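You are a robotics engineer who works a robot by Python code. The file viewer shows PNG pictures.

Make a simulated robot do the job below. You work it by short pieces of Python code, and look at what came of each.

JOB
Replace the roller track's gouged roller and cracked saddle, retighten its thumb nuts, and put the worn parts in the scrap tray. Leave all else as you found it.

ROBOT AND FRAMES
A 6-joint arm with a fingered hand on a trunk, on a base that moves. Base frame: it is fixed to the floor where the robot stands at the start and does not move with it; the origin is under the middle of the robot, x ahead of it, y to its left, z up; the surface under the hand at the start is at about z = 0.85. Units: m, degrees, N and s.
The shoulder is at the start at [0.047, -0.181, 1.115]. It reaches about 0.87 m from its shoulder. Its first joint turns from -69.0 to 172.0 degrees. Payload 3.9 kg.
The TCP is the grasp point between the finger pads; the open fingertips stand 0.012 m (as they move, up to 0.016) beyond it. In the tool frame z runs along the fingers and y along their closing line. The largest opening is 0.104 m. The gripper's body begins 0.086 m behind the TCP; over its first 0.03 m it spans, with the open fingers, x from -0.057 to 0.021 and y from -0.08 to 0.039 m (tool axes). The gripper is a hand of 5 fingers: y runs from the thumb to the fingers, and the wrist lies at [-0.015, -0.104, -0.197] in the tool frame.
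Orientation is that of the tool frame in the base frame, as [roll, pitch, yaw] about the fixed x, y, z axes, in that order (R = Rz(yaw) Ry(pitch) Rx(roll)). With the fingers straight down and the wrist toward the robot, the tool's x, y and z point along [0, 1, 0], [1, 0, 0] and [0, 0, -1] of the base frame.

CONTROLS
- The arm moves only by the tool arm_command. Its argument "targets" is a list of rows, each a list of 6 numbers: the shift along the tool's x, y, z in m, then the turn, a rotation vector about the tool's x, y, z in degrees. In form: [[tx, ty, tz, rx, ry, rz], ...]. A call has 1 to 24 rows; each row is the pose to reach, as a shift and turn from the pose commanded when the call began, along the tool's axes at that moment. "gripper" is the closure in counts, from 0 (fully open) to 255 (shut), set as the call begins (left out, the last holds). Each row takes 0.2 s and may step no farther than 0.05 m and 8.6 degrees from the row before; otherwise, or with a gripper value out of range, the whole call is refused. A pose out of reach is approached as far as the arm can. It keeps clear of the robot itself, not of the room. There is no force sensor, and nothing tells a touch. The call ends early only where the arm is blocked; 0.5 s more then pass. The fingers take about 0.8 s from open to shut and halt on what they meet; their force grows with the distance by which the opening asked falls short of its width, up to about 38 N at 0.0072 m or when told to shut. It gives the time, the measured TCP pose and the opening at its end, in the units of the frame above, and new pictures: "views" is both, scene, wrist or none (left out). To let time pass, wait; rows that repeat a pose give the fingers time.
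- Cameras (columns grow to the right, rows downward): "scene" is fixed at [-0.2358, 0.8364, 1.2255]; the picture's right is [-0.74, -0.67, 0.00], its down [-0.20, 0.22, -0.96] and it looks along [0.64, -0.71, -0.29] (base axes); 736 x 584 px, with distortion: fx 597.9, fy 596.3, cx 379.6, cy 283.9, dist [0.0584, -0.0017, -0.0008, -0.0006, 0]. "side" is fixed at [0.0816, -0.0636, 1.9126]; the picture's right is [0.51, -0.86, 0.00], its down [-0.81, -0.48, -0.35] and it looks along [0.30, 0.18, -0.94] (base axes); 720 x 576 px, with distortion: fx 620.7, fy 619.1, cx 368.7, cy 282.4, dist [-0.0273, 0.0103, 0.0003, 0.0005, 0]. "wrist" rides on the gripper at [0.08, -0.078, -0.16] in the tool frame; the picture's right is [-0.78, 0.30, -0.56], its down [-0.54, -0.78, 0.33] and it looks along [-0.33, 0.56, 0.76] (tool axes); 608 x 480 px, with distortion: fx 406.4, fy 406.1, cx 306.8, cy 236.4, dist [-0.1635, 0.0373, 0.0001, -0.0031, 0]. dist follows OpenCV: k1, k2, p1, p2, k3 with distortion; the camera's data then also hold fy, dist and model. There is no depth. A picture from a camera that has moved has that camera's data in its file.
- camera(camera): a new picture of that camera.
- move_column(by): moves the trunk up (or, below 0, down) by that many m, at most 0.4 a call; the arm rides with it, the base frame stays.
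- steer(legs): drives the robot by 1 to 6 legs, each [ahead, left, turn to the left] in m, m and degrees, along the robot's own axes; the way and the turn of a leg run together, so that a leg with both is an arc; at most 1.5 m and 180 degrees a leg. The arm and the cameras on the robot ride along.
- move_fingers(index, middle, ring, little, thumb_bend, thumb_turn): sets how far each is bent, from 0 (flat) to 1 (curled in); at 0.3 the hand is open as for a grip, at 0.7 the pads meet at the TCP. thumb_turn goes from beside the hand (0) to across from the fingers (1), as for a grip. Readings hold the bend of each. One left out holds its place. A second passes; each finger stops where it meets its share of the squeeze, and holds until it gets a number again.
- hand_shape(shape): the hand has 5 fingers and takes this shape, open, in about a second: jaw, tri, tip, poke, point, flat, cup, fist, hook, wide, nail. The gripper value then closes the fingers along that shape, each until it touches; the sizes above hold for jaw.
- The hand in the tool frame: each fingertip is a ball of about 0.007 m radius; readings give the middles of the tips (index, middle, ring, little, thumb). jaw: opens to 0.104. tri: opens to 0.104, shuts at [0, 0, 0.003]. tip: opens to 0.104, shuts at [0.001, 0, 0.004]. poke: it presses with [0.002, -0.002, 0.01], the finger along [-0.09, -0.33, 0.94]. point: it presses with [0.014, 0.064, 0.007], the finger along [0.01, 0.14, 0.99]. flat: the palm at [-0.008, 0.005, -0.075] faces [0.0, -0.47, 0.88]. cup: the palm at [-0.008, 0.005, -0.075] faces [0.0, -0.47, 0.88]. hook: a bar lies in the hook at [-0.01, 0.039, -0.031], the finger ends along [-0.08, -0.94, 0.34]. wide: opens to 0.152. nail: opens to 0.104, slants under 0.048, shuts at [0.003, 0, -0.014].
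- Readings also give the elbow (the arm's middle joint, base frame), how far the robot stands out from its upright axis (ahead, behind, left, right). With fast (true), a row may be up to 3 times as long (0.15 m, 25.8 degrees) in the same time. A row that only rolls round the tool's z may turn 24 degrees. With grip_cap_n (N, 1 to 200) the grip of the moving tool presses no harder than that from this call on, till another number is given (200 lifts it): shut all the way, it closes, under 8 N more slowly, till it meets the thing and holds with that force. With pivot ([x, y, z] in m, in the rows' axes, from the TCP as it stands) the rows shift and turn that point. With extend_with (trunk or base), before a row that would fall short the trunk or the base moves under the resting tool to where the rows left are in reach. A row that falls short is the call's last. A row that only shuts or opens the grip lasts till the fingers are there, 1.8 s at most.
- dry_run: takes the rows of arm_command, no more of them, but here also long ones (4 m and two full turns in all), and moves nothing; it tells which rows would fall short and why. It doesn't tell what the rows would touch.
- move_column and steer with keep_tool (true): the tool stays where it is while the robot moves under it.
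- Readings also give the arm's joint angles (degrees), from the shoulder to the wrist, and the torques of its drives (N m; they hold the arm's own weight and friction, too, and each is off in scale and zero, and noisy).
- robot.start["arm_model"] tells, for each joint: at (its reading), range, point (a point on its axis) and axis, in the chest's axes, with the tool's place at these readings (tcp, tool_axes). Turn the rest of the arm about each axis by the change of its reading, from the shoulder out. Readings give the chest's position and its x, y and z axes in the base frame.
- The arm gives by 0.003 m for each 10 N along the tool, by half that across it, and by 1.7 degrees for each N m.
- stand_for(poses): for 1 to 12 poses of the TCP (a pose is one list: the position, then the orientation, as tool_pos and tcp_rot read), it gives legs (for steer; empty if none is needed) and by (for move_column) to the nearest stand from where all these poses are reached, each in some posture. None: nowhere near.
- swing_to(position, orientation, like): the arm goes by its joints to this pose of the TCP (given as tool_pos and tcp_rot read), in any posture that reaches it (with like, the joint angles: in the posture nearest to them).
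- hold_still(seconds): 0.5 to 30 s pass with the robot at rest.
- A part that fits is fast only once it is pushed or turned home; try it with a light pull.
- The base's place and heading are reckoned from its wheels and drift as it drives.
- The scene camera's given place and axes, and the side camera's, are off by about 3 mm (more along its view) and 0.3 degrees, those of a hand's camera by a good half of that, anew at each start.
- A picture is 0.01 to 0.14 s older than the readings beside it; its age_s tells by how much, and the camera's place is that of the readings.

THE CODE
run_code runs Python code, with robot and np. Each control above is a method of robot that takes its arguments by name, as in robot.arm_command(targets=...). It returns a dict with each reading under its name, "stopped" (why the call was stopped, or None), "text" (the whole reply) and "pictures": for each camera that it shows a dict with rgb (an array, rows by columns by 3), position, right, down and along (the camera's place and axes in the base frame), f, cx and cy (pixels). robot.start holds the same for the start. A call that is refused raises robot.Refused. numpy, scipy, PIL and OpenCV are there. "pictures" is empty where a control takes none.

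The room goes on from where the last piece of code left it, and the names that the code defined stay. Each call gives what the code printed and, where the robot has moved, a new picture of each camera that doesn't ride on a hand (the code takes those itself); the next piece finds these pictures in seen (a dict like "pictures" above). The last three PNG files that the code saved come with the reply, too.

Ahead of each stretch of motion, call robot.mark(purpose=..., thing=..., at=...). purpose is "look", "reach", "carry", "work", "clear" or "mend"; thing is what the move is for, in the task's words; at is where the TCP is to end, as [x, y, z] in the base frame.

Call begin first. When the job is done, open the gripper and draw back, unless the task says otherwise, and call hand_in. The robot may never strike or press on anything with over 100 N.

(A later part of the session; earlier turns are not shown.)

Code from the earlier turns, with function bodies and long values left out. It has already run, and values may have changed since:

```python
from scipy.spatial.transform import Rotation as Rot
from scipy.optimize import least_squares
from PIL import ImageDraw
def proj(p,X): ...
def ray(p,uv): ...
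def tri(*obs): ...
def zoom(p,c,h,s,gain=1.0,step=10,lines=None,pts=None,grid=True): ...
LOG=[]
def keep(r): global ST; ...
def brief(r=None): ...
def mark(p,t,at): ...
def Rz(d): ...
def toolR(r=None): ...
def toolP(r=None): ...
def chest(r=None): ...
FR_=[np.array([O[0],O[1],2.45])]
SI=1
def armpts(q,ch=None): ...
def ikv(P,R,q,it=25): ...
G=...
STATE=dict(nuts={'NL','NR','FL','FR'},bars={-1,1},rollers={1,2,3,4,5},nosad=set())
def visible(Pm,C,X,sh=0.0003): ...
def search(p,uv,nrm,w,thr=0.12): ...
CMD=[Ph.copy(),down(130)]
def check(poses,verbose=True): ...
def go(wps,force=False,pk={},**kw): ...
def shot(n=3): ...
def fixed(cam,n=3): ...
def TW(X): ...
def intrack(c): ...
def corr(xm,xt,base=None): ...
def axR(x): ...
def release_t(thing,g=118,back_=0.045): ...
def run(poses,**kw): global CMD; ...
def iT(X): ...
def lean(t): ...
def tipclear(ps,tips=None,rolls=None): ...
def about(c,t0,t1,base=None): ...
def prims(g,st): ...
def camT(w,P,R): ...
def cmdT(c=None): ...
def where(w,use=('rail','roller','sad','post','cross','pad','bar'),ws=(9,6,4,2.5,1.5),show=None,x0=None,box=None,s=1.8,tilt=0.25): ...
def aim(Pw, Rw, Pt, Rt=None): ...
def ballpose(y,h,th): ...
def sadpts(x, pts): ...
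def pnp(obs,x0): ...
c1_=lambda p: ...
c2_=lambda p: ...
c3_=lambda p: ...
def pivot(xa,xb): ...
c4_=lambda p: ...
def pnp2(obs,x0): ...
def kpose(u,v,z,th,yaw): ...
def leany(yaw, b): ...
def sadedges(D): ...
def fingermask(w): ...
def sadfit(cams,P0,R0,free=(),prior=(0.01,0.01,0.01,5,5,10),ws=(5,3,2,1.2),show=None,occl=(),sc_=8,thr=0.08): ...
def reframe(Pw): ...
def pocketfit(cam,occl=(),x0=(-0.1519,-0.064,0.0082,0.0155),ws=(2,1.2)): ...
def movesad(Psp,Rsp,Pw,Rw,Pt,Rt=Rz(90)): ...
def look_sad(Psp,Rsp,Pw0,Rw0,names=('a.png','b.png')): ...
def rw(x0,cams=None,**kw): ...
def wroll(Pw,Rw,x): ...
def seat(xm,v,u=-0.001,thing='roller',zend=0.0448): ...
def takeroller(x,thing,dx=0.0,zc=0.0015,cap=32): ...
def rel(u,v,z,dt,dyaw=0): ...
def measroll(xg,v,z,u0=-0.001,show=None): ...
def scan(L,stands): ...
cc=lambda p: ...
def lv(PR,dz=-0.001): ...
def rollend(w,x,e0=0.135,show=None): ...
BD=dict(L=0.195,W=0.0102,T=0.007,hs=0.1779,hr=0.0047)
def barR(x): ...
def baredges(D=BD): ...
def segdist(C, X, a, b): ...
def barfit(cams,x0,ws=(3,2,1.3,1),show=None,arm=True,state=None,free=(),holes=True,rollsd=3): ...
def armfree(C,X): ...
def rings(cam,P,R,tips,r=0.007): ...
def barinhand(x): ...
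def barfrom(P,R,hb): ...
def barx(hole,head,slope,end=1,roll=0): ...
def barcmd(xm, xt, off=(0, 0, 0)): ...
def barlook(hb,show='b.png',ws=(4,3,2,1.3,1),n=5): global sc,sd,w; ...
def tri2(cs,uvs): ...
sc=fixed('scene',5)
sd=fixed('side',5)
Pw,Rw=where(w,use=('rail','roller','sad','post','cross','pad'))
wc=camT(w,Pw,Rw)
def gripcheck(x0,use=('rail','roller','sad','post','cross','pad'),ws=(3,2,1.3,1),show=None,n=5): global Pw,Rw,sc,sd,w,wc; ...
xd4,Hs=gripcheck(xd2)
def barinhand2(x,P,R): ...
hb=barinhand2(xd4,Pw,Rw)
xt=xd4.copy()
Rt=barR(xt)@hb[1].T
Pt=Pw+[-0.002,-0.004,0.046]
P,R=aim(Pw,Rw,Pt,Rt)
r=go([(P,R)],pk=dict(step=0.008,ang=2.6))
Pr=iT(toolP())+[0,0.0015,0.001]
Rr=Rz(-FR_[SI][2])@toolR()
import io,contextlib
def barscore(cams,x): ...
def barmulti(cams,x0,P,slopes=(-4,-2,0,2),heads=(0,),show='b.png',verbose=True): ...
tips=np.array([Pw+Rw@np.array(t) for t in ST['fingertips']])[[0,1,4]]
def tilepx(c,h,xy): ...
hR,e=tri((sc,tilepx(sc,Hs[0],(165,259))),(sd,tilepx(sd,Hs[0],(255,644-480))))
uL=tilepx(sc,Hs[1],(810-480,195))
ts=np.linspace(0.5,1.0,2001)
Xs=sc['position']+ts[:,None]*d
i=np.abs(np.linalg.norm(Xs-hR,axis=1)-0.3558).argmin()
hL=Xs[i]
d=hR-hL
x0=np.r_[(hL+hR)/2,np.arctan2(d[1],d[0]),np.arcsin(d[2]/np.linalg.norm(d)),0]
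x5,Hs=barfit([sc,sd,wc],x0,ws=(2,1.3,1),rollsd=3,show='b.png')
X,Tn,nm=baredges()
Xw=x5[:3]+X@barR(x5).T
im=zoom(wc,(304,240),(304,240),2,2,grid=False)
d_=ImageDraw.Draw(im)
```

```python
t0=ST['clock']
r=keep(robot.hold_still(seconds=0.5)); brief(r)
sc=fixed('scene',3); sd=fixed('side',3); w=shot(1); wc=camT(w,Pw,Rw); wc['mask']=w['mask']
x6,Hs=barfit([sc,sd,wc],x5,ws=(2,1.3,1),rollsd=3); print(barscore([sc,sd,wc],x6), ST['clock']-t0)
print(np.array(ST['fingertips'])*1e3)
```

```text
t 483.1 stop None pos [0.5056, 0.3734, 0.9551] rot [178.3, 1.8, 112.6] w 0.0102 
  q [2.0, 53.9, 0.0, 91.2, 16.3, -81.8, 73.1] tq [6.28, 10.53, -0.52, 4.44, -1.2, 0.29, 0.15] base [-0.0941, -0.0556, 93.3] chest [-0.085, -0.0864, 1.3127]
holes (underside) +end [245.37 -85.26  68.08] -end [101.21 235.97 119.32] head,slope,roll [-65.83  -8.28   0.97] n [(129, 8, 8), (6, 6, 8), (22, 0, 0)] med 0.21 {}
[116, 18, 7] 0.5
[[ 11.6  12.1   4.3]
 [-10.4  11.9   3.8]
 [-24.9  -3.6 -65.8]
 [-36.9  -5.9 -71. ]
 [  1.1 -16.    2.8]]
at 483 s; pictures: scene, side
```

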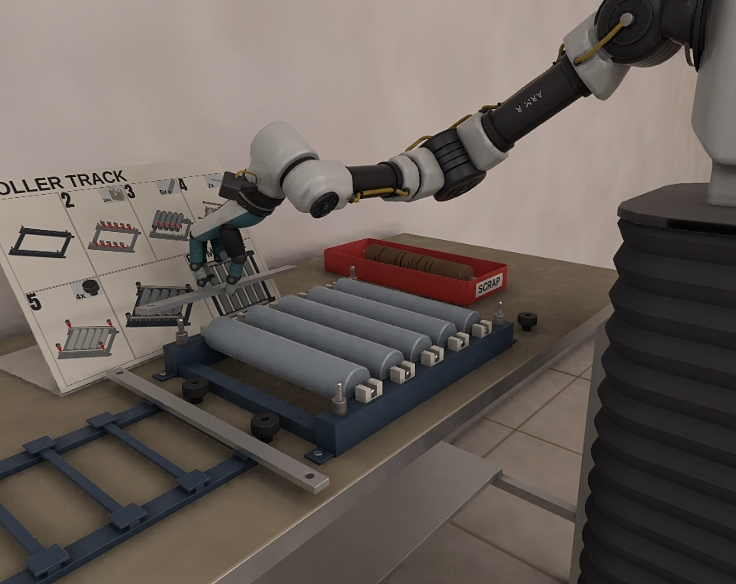

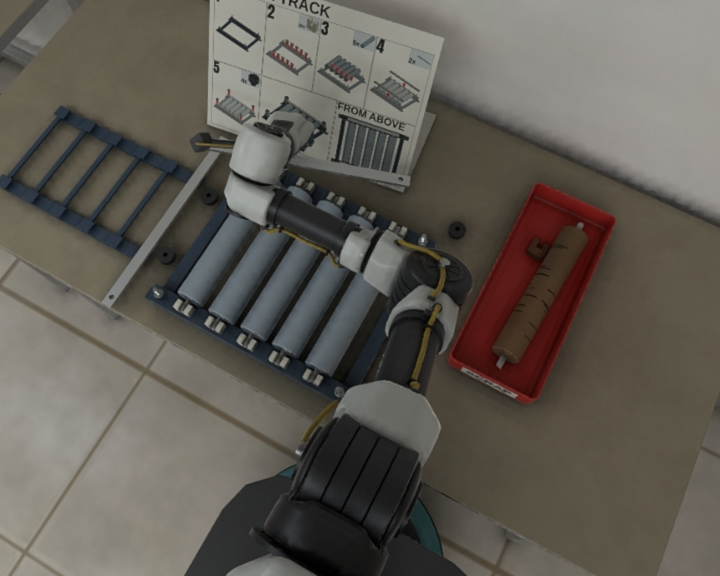

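```python
x6,Hs=barmulti([sc,sd,wc],x5,Pw,slopes=(0,),heads=(-2,-3,-4,-5,-6))
tips=np.array([Pw+Rw@np.array(t) for t in ST['fingertips']])[[0,1,4]]
print('tips in bar frame',((tips-x6[:3])@barR(x6)*1e3).round(1).tolist(),barinhand2(x6,Pw,Rw))
zoom(w,(304,300),(120,100),5,2,grid=False).save('w.png')
print(ST['bend'])
```

```text
0 -2 [81, 34, 74] [[229.6, -91.5, 72.0], [109.0, 240.3, 116.4]] [-70.03  -7.16  -1.22]
0 -3 [106, 35, 70] [[229.1, -91.8, 73.1], [109.1, 240.4, 116.4]] [-70.13  -6.98  -1.11]
0 -4 [54, 30, 73] [[229.7, -91.7, 71.6], [108.5, 239.7, 117.6]] [-69.9   -7.44  -2.22]
0 -5 [95, 17, 23] [[223.9, -92.7, 71.9], [111.2, 241.5, 118.9]] [-71.37  -7.59 -16.65]
0 -6 [88, 14, 14] [[214.6, -95.7, 75.0], [112.5, 242.4, 118.4]] [-73.19  -7.01 -18.03]
holes (underside) +end [228.5  -92.06  74.31] -end [109.22 240.55 116.02] head,slope,roll [-70.27  -6.73  -1.14] n [(133, 20, 16), (27, 7, 10), (67, 0, 5)] med 0.19 {}
tips in bar frame [[-39.7, 13.8, -5.9], [-18.0, 13.3, -2.3], [-29.6, -14.5, -4.3]] (array([-0.0287, -0.0013,  0.0035]), array([[-0.9897,  0.0095, -0.143 ],
       [ 0.0027,  0.9989,  0.0476],
       [ 0.1433,  0.0467, -0.9886]]))
[0.66, 0.66, 1.0, 1.0, 0.63, 1.0]
at 483 s; pictures: b.png, w.png
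```

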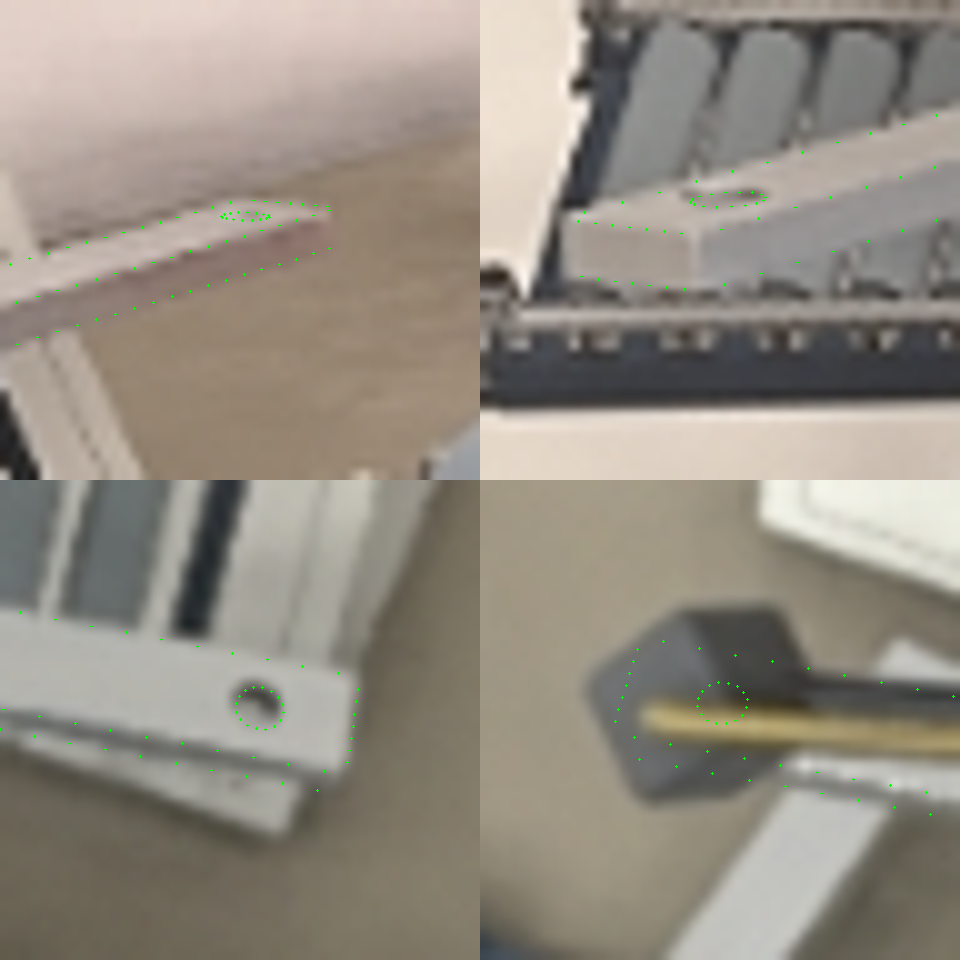

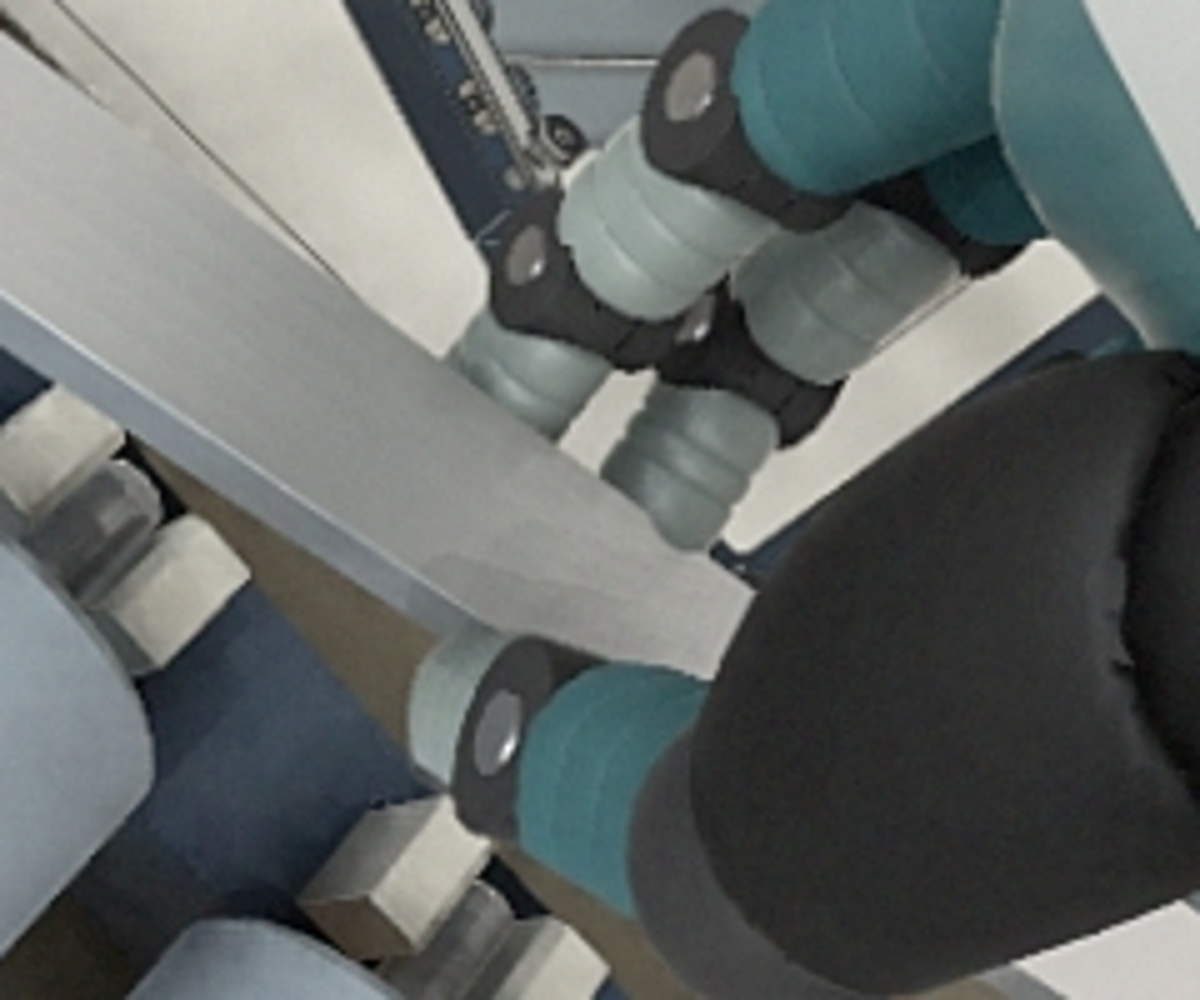

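```python
def smooth(P1,R1,n,start=None,via=None):
    P0,R0=start or CMD; rv=Rot.from_matrix(R0.T@R1).as_rotvec(); out=[]
    for t in np.arange(1,n+1)/n:
        s=t**3*(10-15*t+6*t*t); P=P0+(P1-P0)*s
        if via is not None: P=P+np.asarray(via)*4*s*(1-s)
        out.append((P,R0@Rot.from_rotvec(rv*s).as_matrix()))
    return out
def clearview(C,X,P,R):
    c,A=chest(); q=np.array(ST['joint angles'],float)
    for p_,R_ in smooth(P,R,6): q=ikv(((p_-c)@A)[None],(A.T@R_)[None],q[None])[0]
    Ap=armpts(q); sh,el=iT(Ap['sh']),iT(Ap['elbow']); Pt,Rt=cmdT((P,R)); wr=Pt+Rt@[-0.015,-0.104,-0.197]
    return q.round(0),[np.round(segdist(C,np.array(X),a,b),3) for a,b in ((sh,el),(el,wr))]
xm=(x5+x6)/2; xm[3]=np.radians(-69); hb=barinhand2(xm,Pw,Rw)
SF=[[0.1519,-0.178,0.08],[0.1519,0.178,0.08]]
print('now',clearview(sd['position'],SF,*CMD))
for sl in (-1,-2.5,-4):
    xt=barx([0.1519,-0.178,0.089],-90,sl); Rt=barR(xt)@hb[1].T; Pt=xt[:3]-Rt@hb[0]; P,R=aim(Pw,Rw,Pt,Rt)
    print(sl,Pt,Rot.from_matrix(Rt).as_euler('xyz',degrees=True),clearview(sd['position'],SF,P,R))
```

```text
now (array([  1.,  54.,   0.,  91.,  17., -81.,  74.]), [array([0.08, 0.29]), array([0.054, 0.018])])
-1 [0.1529 0.0289 0.0989] [177.0414   7.806   88.1479] (array([  -3.,   55.,    0.,   96.,   15., -100.,   91.]), [array([0.089, 0.296]), array([0.055, 0.031])])
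-2.5 [0.1529 0.0286 0.1043] [177.0901   6.3068  88.1539] (array([ -6.,  58.,   0.,  98.,  18., -99.,  95.]), [array([0.084, 0.294]), array([0.042, 0.033])])
-4 [0.1529 0.0281 0.1097] [177.1386   4.8075  88.1586] (array([-10.,  62.,   0., 101.,  22., -97., 100.]), [array([0.08 , 0.291]), array([0.027, 0.035])])
at 483 s; pictures: none, as the robot has not moved
```

```python
xt=barx([0.1519,-0.178,0.088],-90,-1.4,roll=-1.2); Rt=barR(xt)@hb[1].T; Pt=xt[:3]-Rt@hb[0]; P,R=aim(Pw,Rw,Pt,Rt)
ps=smooth(P,R,14,via=(0,0,0.003)); assert check(ps)>0
r=run(ps); brief(r)
def barlook(hb,slopes=(-1.5,0,1.5),heads=(-2,0,2),n=4,use=('rail','roller','sad','post','cross','pad'),wrist=True):
    global sc,sd,w,wc,Pw,Rw
    t0=ST['clock']; sc=fixed('scene',n); sd=fixed('side',n); w=shot(2)
    Pw,Rw=where(w,use=use); wc=camT(w,Pw,Rw); wc['mask']=w['mask']
    x,Hs=barmulti([sc,sd,wc] if wrist else [sc,sd],barfrom(Pw,Rw,hb),Pw,slopes,heads,verbose=False)
    tips=np.array([Pw+Rw@np.array(t) for t in ST['fingertips']])[[0,1,4]]
    print('score',barscore([sc,sd,wc],x),'tips in bar frame',((tips-x[:3])@barR(x)*1e3).round(1).tolist(),'width',ST['grip_width'])
    X,Tn,nm=baredges(); Xw=x[:3]+X@barR(x).T
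    im=zoom(wc,(304,240),(304,240),2,2,grid=False); d_=ImageDraw.Draw(im)
    for a,b in proj(wc,Xw): d_.ellipse([a*2,b*2,a*2+2,b*2+2],fill=(0,255,0))
    im.save('w.png')
    return x,Hs
x7,Hs=barlook(hb)
```

```text
rows 14 min margin 15.5 at 13 max dq 2.0 lowest elbow [-0.0073 -0.2523  1.1205]
t 486.6 stop None pos [0.5013, 0.3012, 0.9502] rot [177.4, 7.4, 91.8] w 0.0121 
  q [-4.1, 55.9, 0.0, 96.9, 16.4, -100.0, 91.3] tq [5.36, 10.09, -0.79, 4.23, -0.85, -0.45, 0.32] base [-0.0941, -0.0556, 93.3] chest [-0.0847, -0.0862, 1.3127]
tool in track mm [153.7  29.7  99.7] minus command [ 0.9  3.5 -0.3] rot-cmd [-0.79 -0.73  1.02] minus reading [-0.3  1.5 -0.5] n 138 med 0.34
holes (underside) +end [ 156.21 -178.68   84.88] -end [150.56 176.66 102.14] head,slope,roll [-89.09  -2.78   2.08] n [(42, 12, 14), (0, 0, 0), (47, 0, 5)] med 0.27 {}
score [41, 0, 35] tips in bar frame [[-37.2, 11.8, -7.9], [-15.3, 15.3, -3.5], [-26.1, -15.3, -3.3]] width 0.0121
at 487 s; pictures: scene, side, b.png, w.png
```

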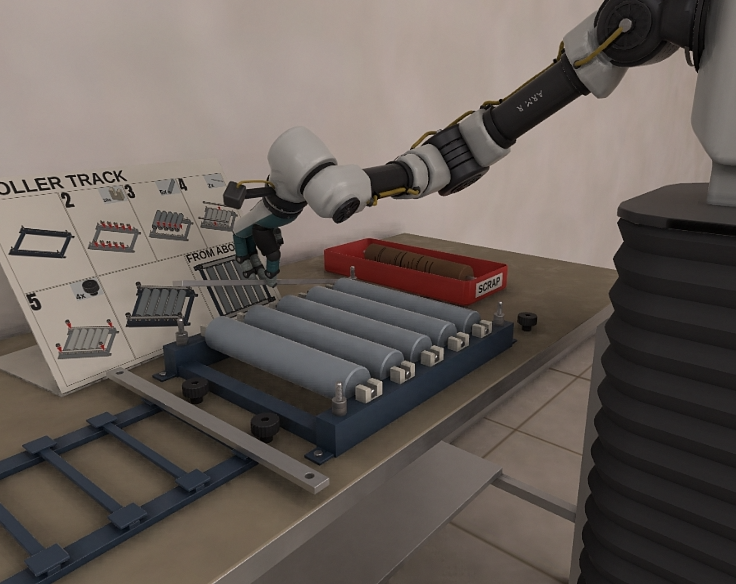

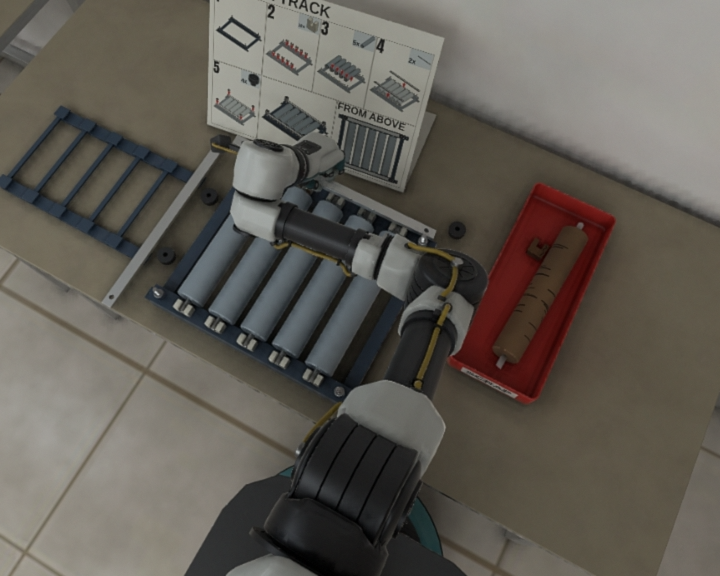

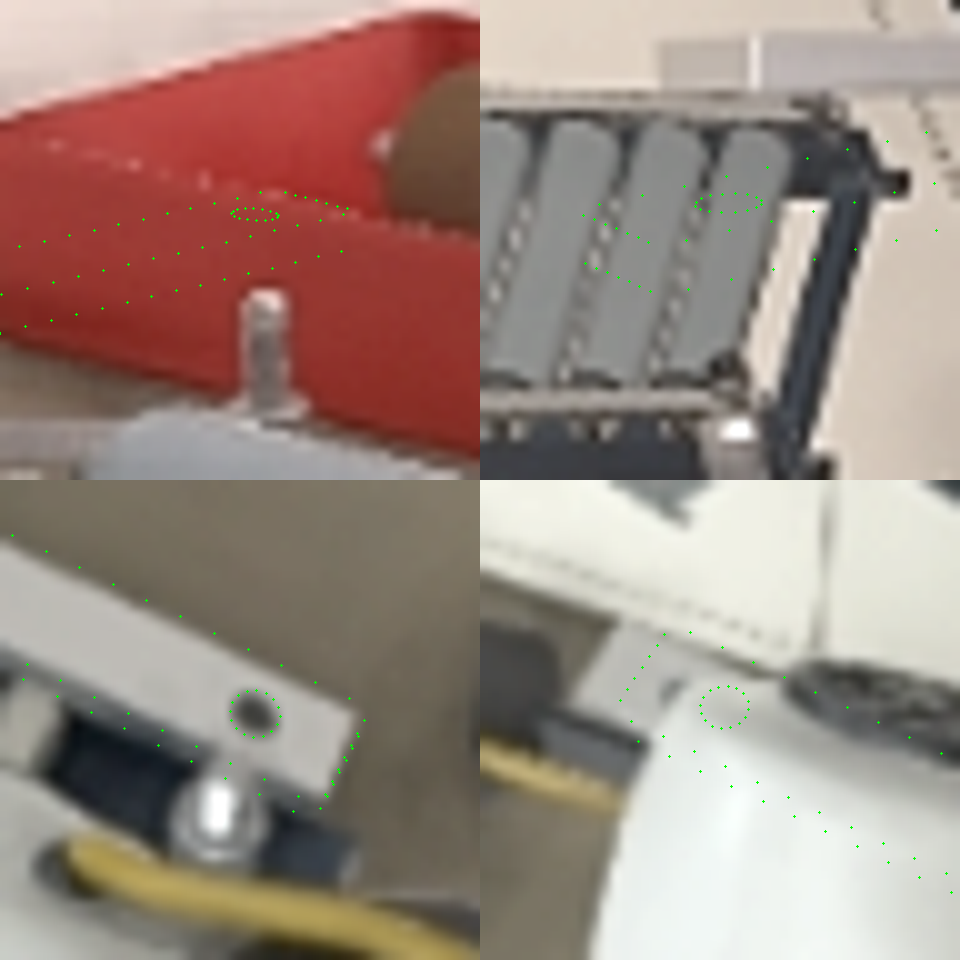

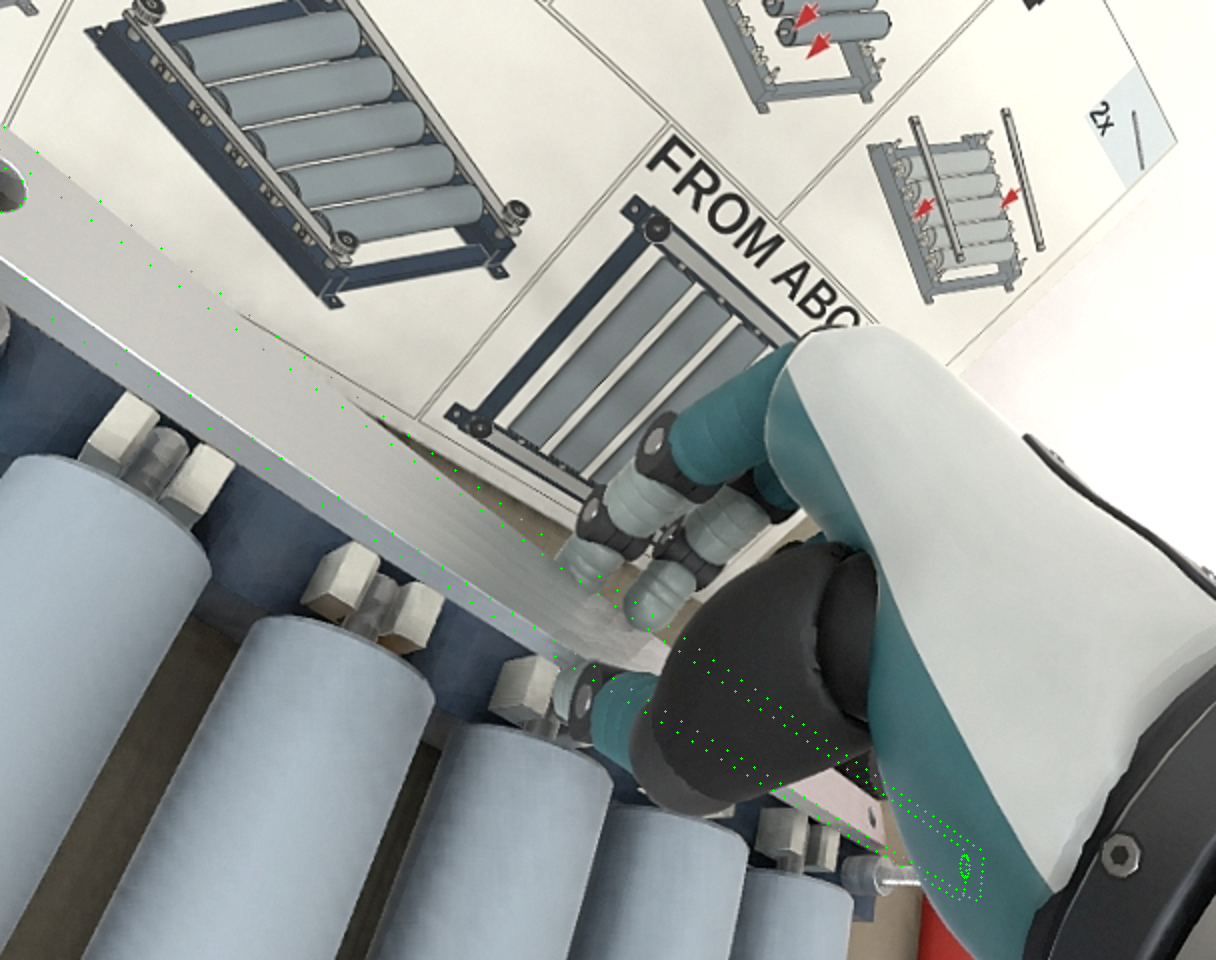

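```python
hR_sd=tilepx(sd,Hs[0],(252,714-480)); hL_sd=tilepx(sd,Hs[1],(676-480,688-480))
hR,e=tri((wc,(873/2,818/2)),(sd,hR_sd)); print(hR,e)
hL,e=tri((wc,(2/2,185/2)),(sd,hL_sd)); print(hL,e,np.linalg.norm(hL-hR))
d=hR-hL
x0=np.r_[(hL+hR)/2,np.arctan2(d[1],d[0]),np.arcsin(d[2]/np.linalg.norm(d)),np.radians(-5)]
x7,Hs=barfit([sc,sd,wc],x0,ws=(3,2,1.3,1),rollsd=10,show='b.png',arm=False); print(barscore([sc,sd,wc],x7))
tips=np.array([Pw+Rw@np.array(t) for t in ST['fingertips']])[[0,1,4]]
print('tips in bar frame',((tips-x7[:3])@barR(x7)*1e3).round(1).tolist(),np.array(ST['fingertips'])*1e3)
zoom(sc,(265,285),(110,50),6,1.6,grid=False,pts=list(tips)).save('a.png')
zoom(w,(350,340),(130,110),5,2,grid=False).save('w.png')
```

```text
[ 0.1746 -0.1731  0.0517] [array([-0.1,  0.3]), array([ 0.1, -0.1])]
[0.1304 0.165  0.147 ] [array([ 0.9, -7.4]), array([0.1, 1.1])] 0.3540603614153993
holes (underside) +end [ 175.25 -171.82   41.07] -end [129.15 167.24 138.58] head,slope,roll [-82.26 -15.91  -9.14] n [(76, 0, 2), (112, 10, 23), (60, 0, 5)] med 0.23 {}
[36, 0, 43]
tips in bar frame [[-36.6, 18.1, -9.3], [-16.0, 17.3, 0.0], [-29.8, -10.7, -8.8]] [[  7.5  10.5   4.4]
 [-14.7  14.8   4.1]
 [-24.9  -3.6 -65.8]
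 [-36.9  -5.9 -71. ]
 [ -5.1 -16.1   1.7]]
at 487 s; pictures: b.png, a.png, w.png
```

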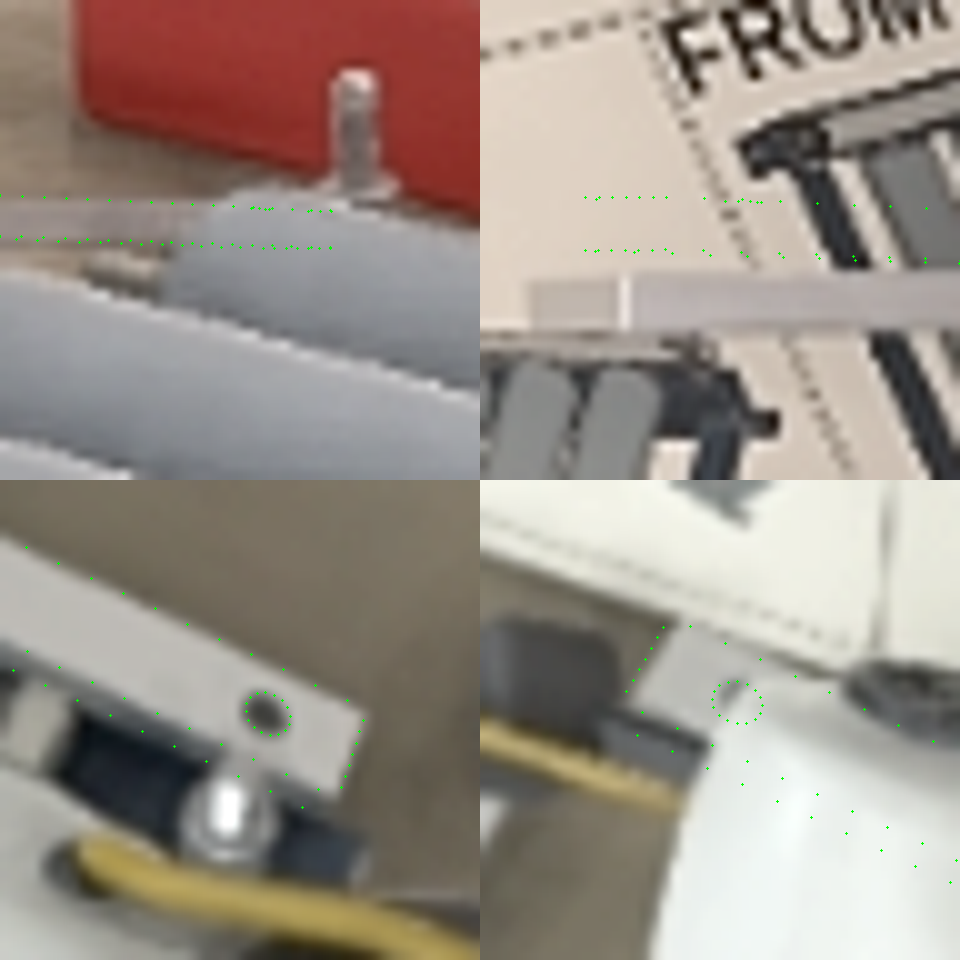

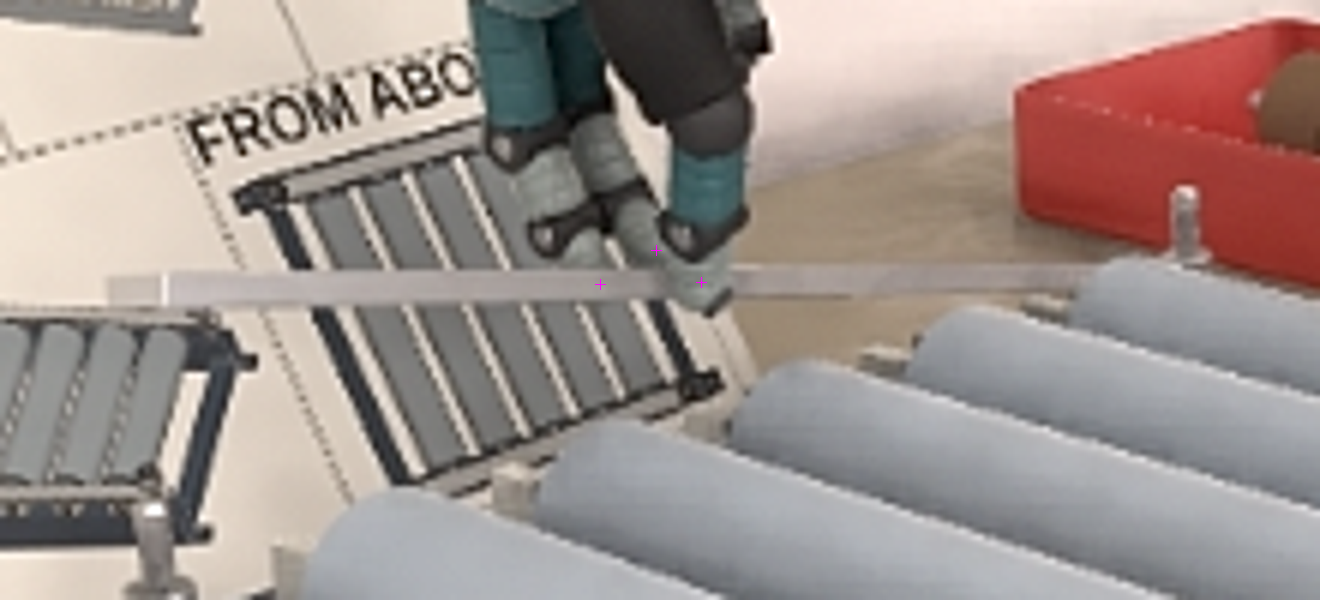

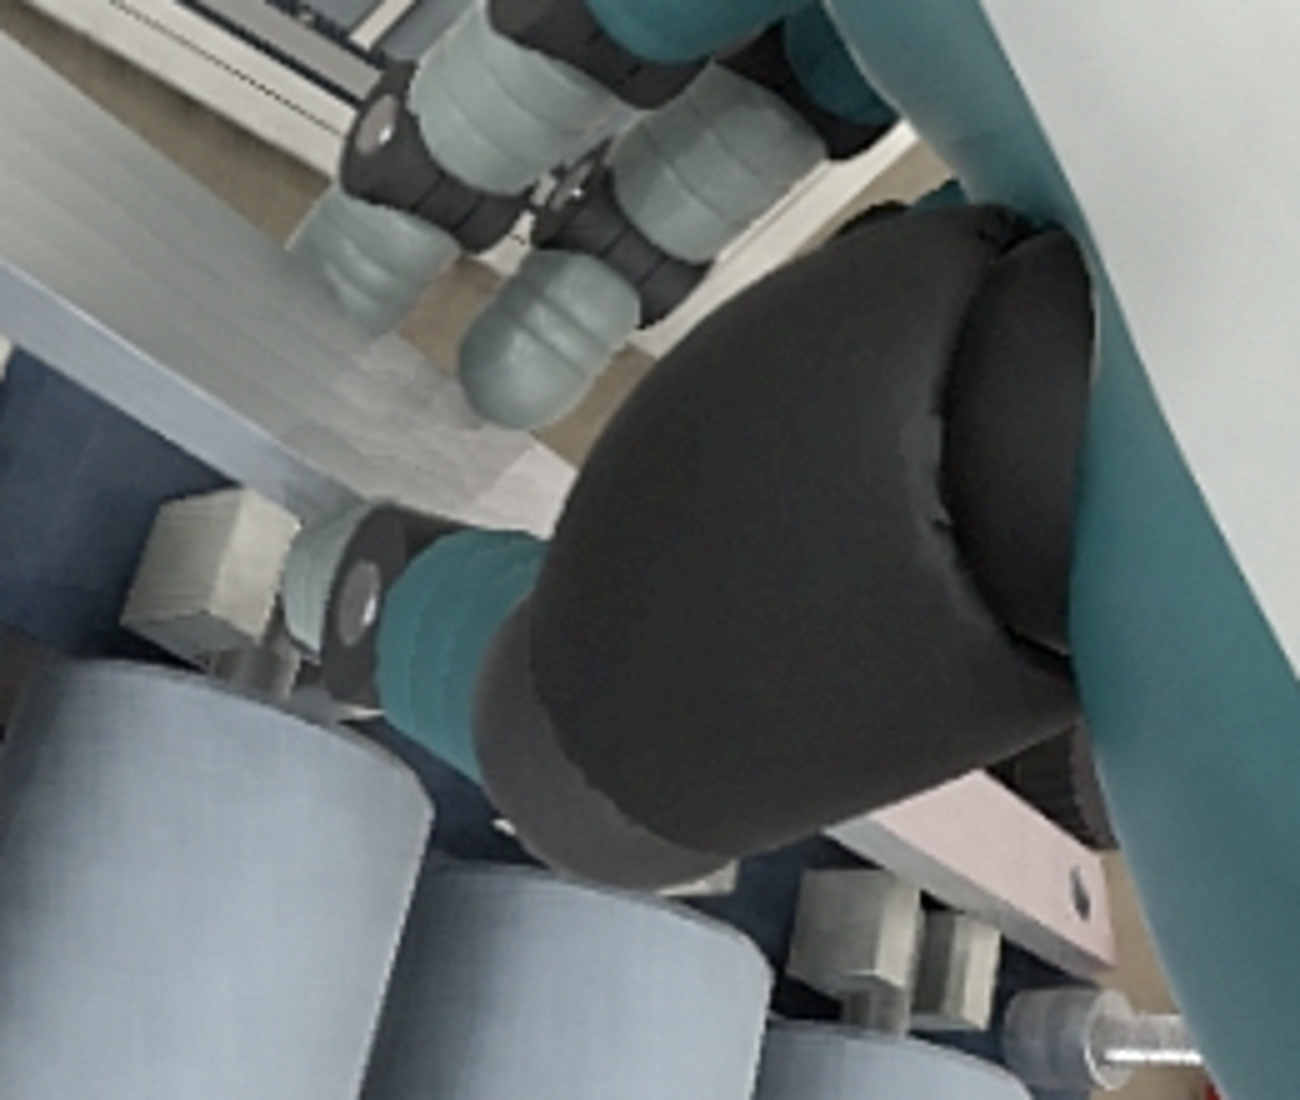

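```python
hL0=Hs[1].copy(); hR0=Hs[0].copy()
obs=[(sc,tilepx(sc,hL0,(625-480,275)),[-0.195,-0.0102,0]),(sc,tilepx(sc,hL0,(625-480,335)),[-0.195,-0.0102,-0.007]),(sc,tilepx(sc,hL0,(528-480,282)),[-0.195,0.0102,0]),
     (sd,tilepx(sd,hR0,(266,714-480)),[0.1779,0,0]),(sd,tilepx(sd,hR0,(365,712-480)),[0.195,0.0102,0]),(sd,tilepx(sd,hR0,(338,797-480)),[0.195,-0.0102,0]),(sd,tilepx(sd,hL0,(682-480,622-480)),[-0.195,0.0102,0]),(sd,tilepx(sd,hL0,(632-480,703-480)),[-0.195,-0.0102,0]),
     (wc,(220+1080/5-.5,230+895/5-.5),[0.1779,0,0]),(wc,(220+1113/5-.5,230+965/5-.5),[0.195,-0.0102,0])]
f=lambda x:np.concatenate([proj(c,x[:3]+barR(x)@np.array(X))-np.array(u) for c,u,X in obs])
s=least_squares(f,x7,x_scale=[1e-3]*3+[.005,.005,.05]); print(s.x,np.degrees(s.x[3:]),s.fun.round(1))
x7,Hs=barfit([sc,sd,wc],s.x,ws=(1.5,1),rollsd=5,show='b.png',arm=False); print(barscore([sc,sd,wc],x7))
print('tips in bar frame',((tips-x7[:3])@barR(x7)*1e3).round(1).tolist())
for X in ([0.195,-0.0102,-0.007],[0.178,-0.0102,-0.007],[0.14,-0.0102,-0.007],[0.11,-0.0102,-0.007],[0.08,-0.0102,-0.007],[0,0,-0.0035],[-0.195,0,-0.007]):
    print(X,((x7[:3]+barR(x7)@X)*1e3).round(1))
X,Tn,nm=baredges(); Xw=x7[:3]+X@barR(x7).T
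im=zoom(wc,(304,240),(304,240),2,2,grid=False); d_=ImageDraw.Draw(im)
for a,b in proj(wc,Xw): d_.ellipse([a*2,b*2,a*2+2,b*2+2],fill=(0,255,0))
im.save('w.png')
for l in LOG[-12:]: print(l['clock'],l['grip_width'],np.round(l['tool_pos'],4),l['joint angles'],l['joint torques'])
print([p for p in prims(G,STATE) if p[-1]=='sad'][:3])
```

```text
[ 0.1562 -0.0018  0.092  -1.4565 -0.2387 -0.1815] [-83.4533 -13.6772 -10.3965] [ 0.3  0.5  0.4 -0.3 -0.3  0.   0.1 -0.2  0.3 -0.3 -0.1 -0.1 -0.  -0.3 -0.1 -0.3 -0.5 -0.6  0.3  0.9]
holes (underside) +end [ 173.85 -172.16   43.48] -end [133.81 171.11 128.08] head,slope,roll [-83.35 -13.75 -12.3 ] n [(137, 14, 9), (112, 14, 24), (72, 0, 8)] med 0.22 {}
[98, 0, 72]
tips in bar frame [[-36.5, 14.5, -3.4], [-15.6, 13.8, 5.2], [-29.0, -14.1, -4.5]]
[0.195, -0.0102, -0.007] [ 165.9 -190.3   41.5]
[0.178, -0.0102, -0.007] [ 164.  -173.9   45.6]
[0.14, -0.0102, -0.007] [ 159.7 -137.3   54.6]
[0.11, -0.0102, -0.007] [ 156.4 -108.3   61.7]
[0.08, -0.0102, -0.007] [153.  -79.4  68.9]
[0, 0, -0.0035] [154.7  -1.2  89.1]
[-0.195, 0, -0.007] [131.9 187.6 132.1]
463.3 0.0548 [0.3211 0.4656 0.9453] [25.0, 33.9, 0.0, 86.1, 33.6, -87.8, -2.7] [9.45, 6.82, -0.51, 6.45, -0.59, 0.6, 0.2]
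465.6 0.0368 [0.2842 0.5904 0.9011] [41.1, 20.1, 0.0, 55.5, 21.2, -62.0, -11.4] [13.22, 3.73, -0.47, 7.06, -0.66, 0.71, 0.2]
467.5 0.0368 [0.2845 0.5904 0.875 ] [41.6, 19.5, 0.0, 50.0, 21.6, -57.3, -13.3] [13.48, 4.32, -0.51, 6.88, -0.54, 0.7, 0.18]
468.7 0.0154 [0.2848 0.5914 0.8758] [41.9, 19.5, 0.0, 49.5, 21.6, -57.1, -13.4] [13.06, 4.1, -0.28, 7.52, -0.6, 0.81, 0.16]
470.7 0.0105 [0.2804 0.5731 0.9702] [38.3, 22.9, 0.0, 72.2, 22.4, -75.3, -6.1] [13.43, 4.75, -0.55, 7.17, -0.65, 0.82, 0.17]
475.2 0.0001 [0.5014 0.308  0.9596] [-14.5, 68.8, 0.0, 101.9, 30.3, -89.8, 102.7] [4.74, 10.7, -0.5, 2.51, -1.05, -0.06, 0.21]
477.2 0.0349 [0.5077 0.3701 0.9305] [-20.0, 69.1, 0.0, 94.2, 27.5, -54.7, 98.1] [4.9, 10.15, -0.5, 1.84, -1.01, 0.15, 0.19]
478.5 0.0349 [0.5051 0.3737 0.9087] [-12.7, 60.2, 0.0, 90.6, 23.0, -58.0, 90.6] [4.96, 10.17, -0.57, 3.09, -1.05, 0.25, 0.16]
480.5 0.0124 [0.5073 0.3758 0.908 ] [-11.7, 59.5, 0.0, 89.8, 22.8, -58.0, 89.4] [4.66, 10.17, -0.58, 4.15, -0.82, 0.44, 0.21]
482.6 0.0102 [0.5057 0.3731 0.9553] [1.8, 54.0, 0.0, 91.3, 16.4, -81.8, 73.2] [6.85, 10.22, -0.79, 4.12, -1.27, 0.18, 0.12]
483.1 0.0102 [0.5056 0.3734 0.9551] [2.0, 53.9, 0.0, 91.2, 16.3, -81.8, 73.1] [6.28, 10.53, -0.52, 4.44, -1.2, 0.29, 0.15]
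486.6 0.0121 [0.5013 0.3012 0.9502] [-4.1, 55.9, 0.0, 96.9, 16.4, -100.0, 91.3] [5.36, 10.09, -0.79, 4.23, -0.85, -0.45, 0.32]
[('box', array([-0.1519,  0.1279,  0.8986]), array([0.0082, 0.0151, 0.0086]), 'sad'), ('box', array([-0.1519,  0.064 ,  0.8986]), array([0.0082, 0.0151, 0.0086]), 'sad'), ('box', array([-0.1519,  0.    ,  0.8986]), array([0.0082, 0.0151, 0.0086]), 'sad')]
at 487 s; pictures: b.png, w.png
```

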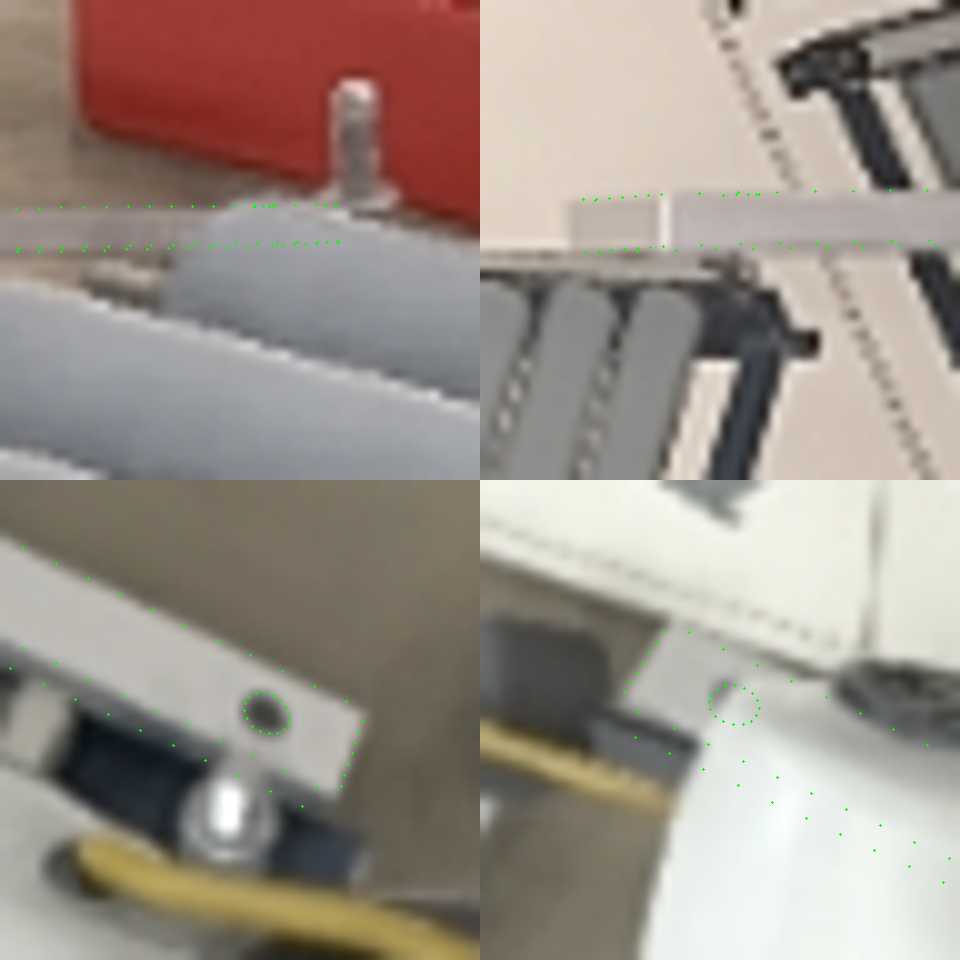

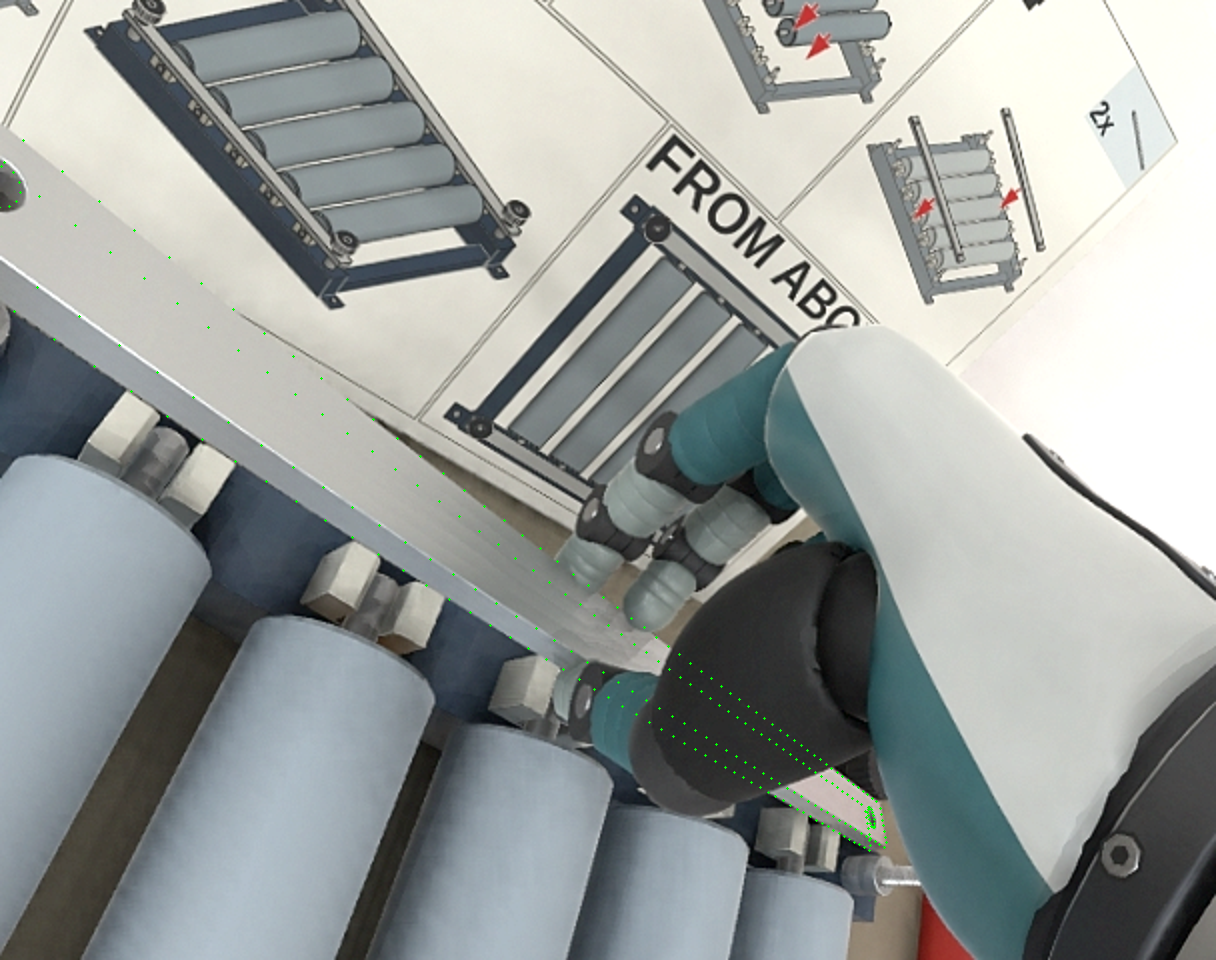

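```python
piv=np.array([0.160,-0.143,0]); Pc,Rc=cmdT(); off=Pc-Pw
ss=lambda t:(lambda t:t*t*(3-2*t))(np.clip(t,0,1))
ps=[]
for t in np.arange(1,9)/8:
    ph=10*ss(t/0.75); dz=-0.0215*ss((t-0.1)/0.9); tl=5*ss((t-0.2)/0.8)
    P=piv+Rz(ph)@(Pw-piv)+[0,0.009*ss(t/0.75),dz]
    R=Rz(ph)@Rc; R=R@Rot.from_rotvec([0,np.radians(-tl),0]).as_matrix()
    ps.append((TW(P+off),Rz(FR_[SI][2])@R)); print((P*1e3).round(1),Rot.from_matrix(R).as_euler('xyz',degrees=True).round(1))
check(ps)
Rf=Rz(-FR_[SI][2])@ps[-1][1]@Rc.T@Rw
print([(P+Rf@np.array(t)).round(4) for t in np.array(ST['fingertips'])[[0,1,4]]])
```

```text
[151.5  30.2  99.7] [178.1   6.7  88.4]
[145.9  31.5  98.1] [178.1   6.8  90.3]
[138.7  33.   94.9] [178.1   7.4  92.7]
[131.5  34.1  90.8] [178.1   8.3  95. ]
[126.   34.7  86.3] [178.1   9.5  96.8]
[123.8  35.   82.3] [178.1  10.6  97.5]
[123.8  35.   79.3] [178.1  11.4  97.5]
[123.8  35.   78.2] [178.1  11.7  97.5]
rows 8 min margin 15.4 at 7 max dq 3.0 lowest elbow [-0.0306 -0.2659  1.0896]
[array([0.1334, 0.0429, 0.0728]), array([0.1409, 0.0222, 0.0781]), array([0.1088, 0.0272, 0.0769])]
at 487 s; pictures: none, as the robot has not moved
```

```python
mark('mend','far retaining bar',ps[-1][0])
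r=run(ps,grip_cap_n=12); brief(r)
sc=fixed('scene',4); sd=fixed('side',4); w=shot(2)
Pw,Rw=where(w,use=('rail','roller','sad','post','cross','pad')); wc=camT(w,Pw,Rw); wc['mask']=w['mask']
print(np.array(ST['fingertips'])*1e3)
zoom(sc,(265,295),(130,60),5,1.6,grid=False).save('a.png')
zoom(sd,(330,205),(130,80),5,1.5,grid=False).save('b.png')
zoom(w,(304,240),(304,240),2,2,grid=False).save('w.png')
```

```text
t 488.6 stop None pos [0.4721, 0.3048, 0.9338] rot [177.3, 12.2, 101.6] w 0.0153 
  q [-2.2, 48.1, 0.0, 97.9, 7.0, -100.0, 78.6] tq [4.41, 6.3, -0.63, 3.47, 0.13, 0.06, 0.18] base [-0.0941, -0.0556, 93.3] chest [-0.0873, -0.0868, 1.3133]
tool in track mm [124.8  35.3  83.3] minus command [1.9 3.8 4.8] rot-cmd [-0.46 -0.56  0.7 ] minus reading [-0.3  1.8 -0.5] n 118 med 0.23
[[  8.   12.9   3.9]
 [ -7.8  12.4   4.2]
 [-24.9  -3.6 -65.8]
 [-36.9  -5.9 -71. ]
 [  0.5 -15.9   2.2]]
at 489 s; pictures: scene, side, a.png, b.png, w.png
```

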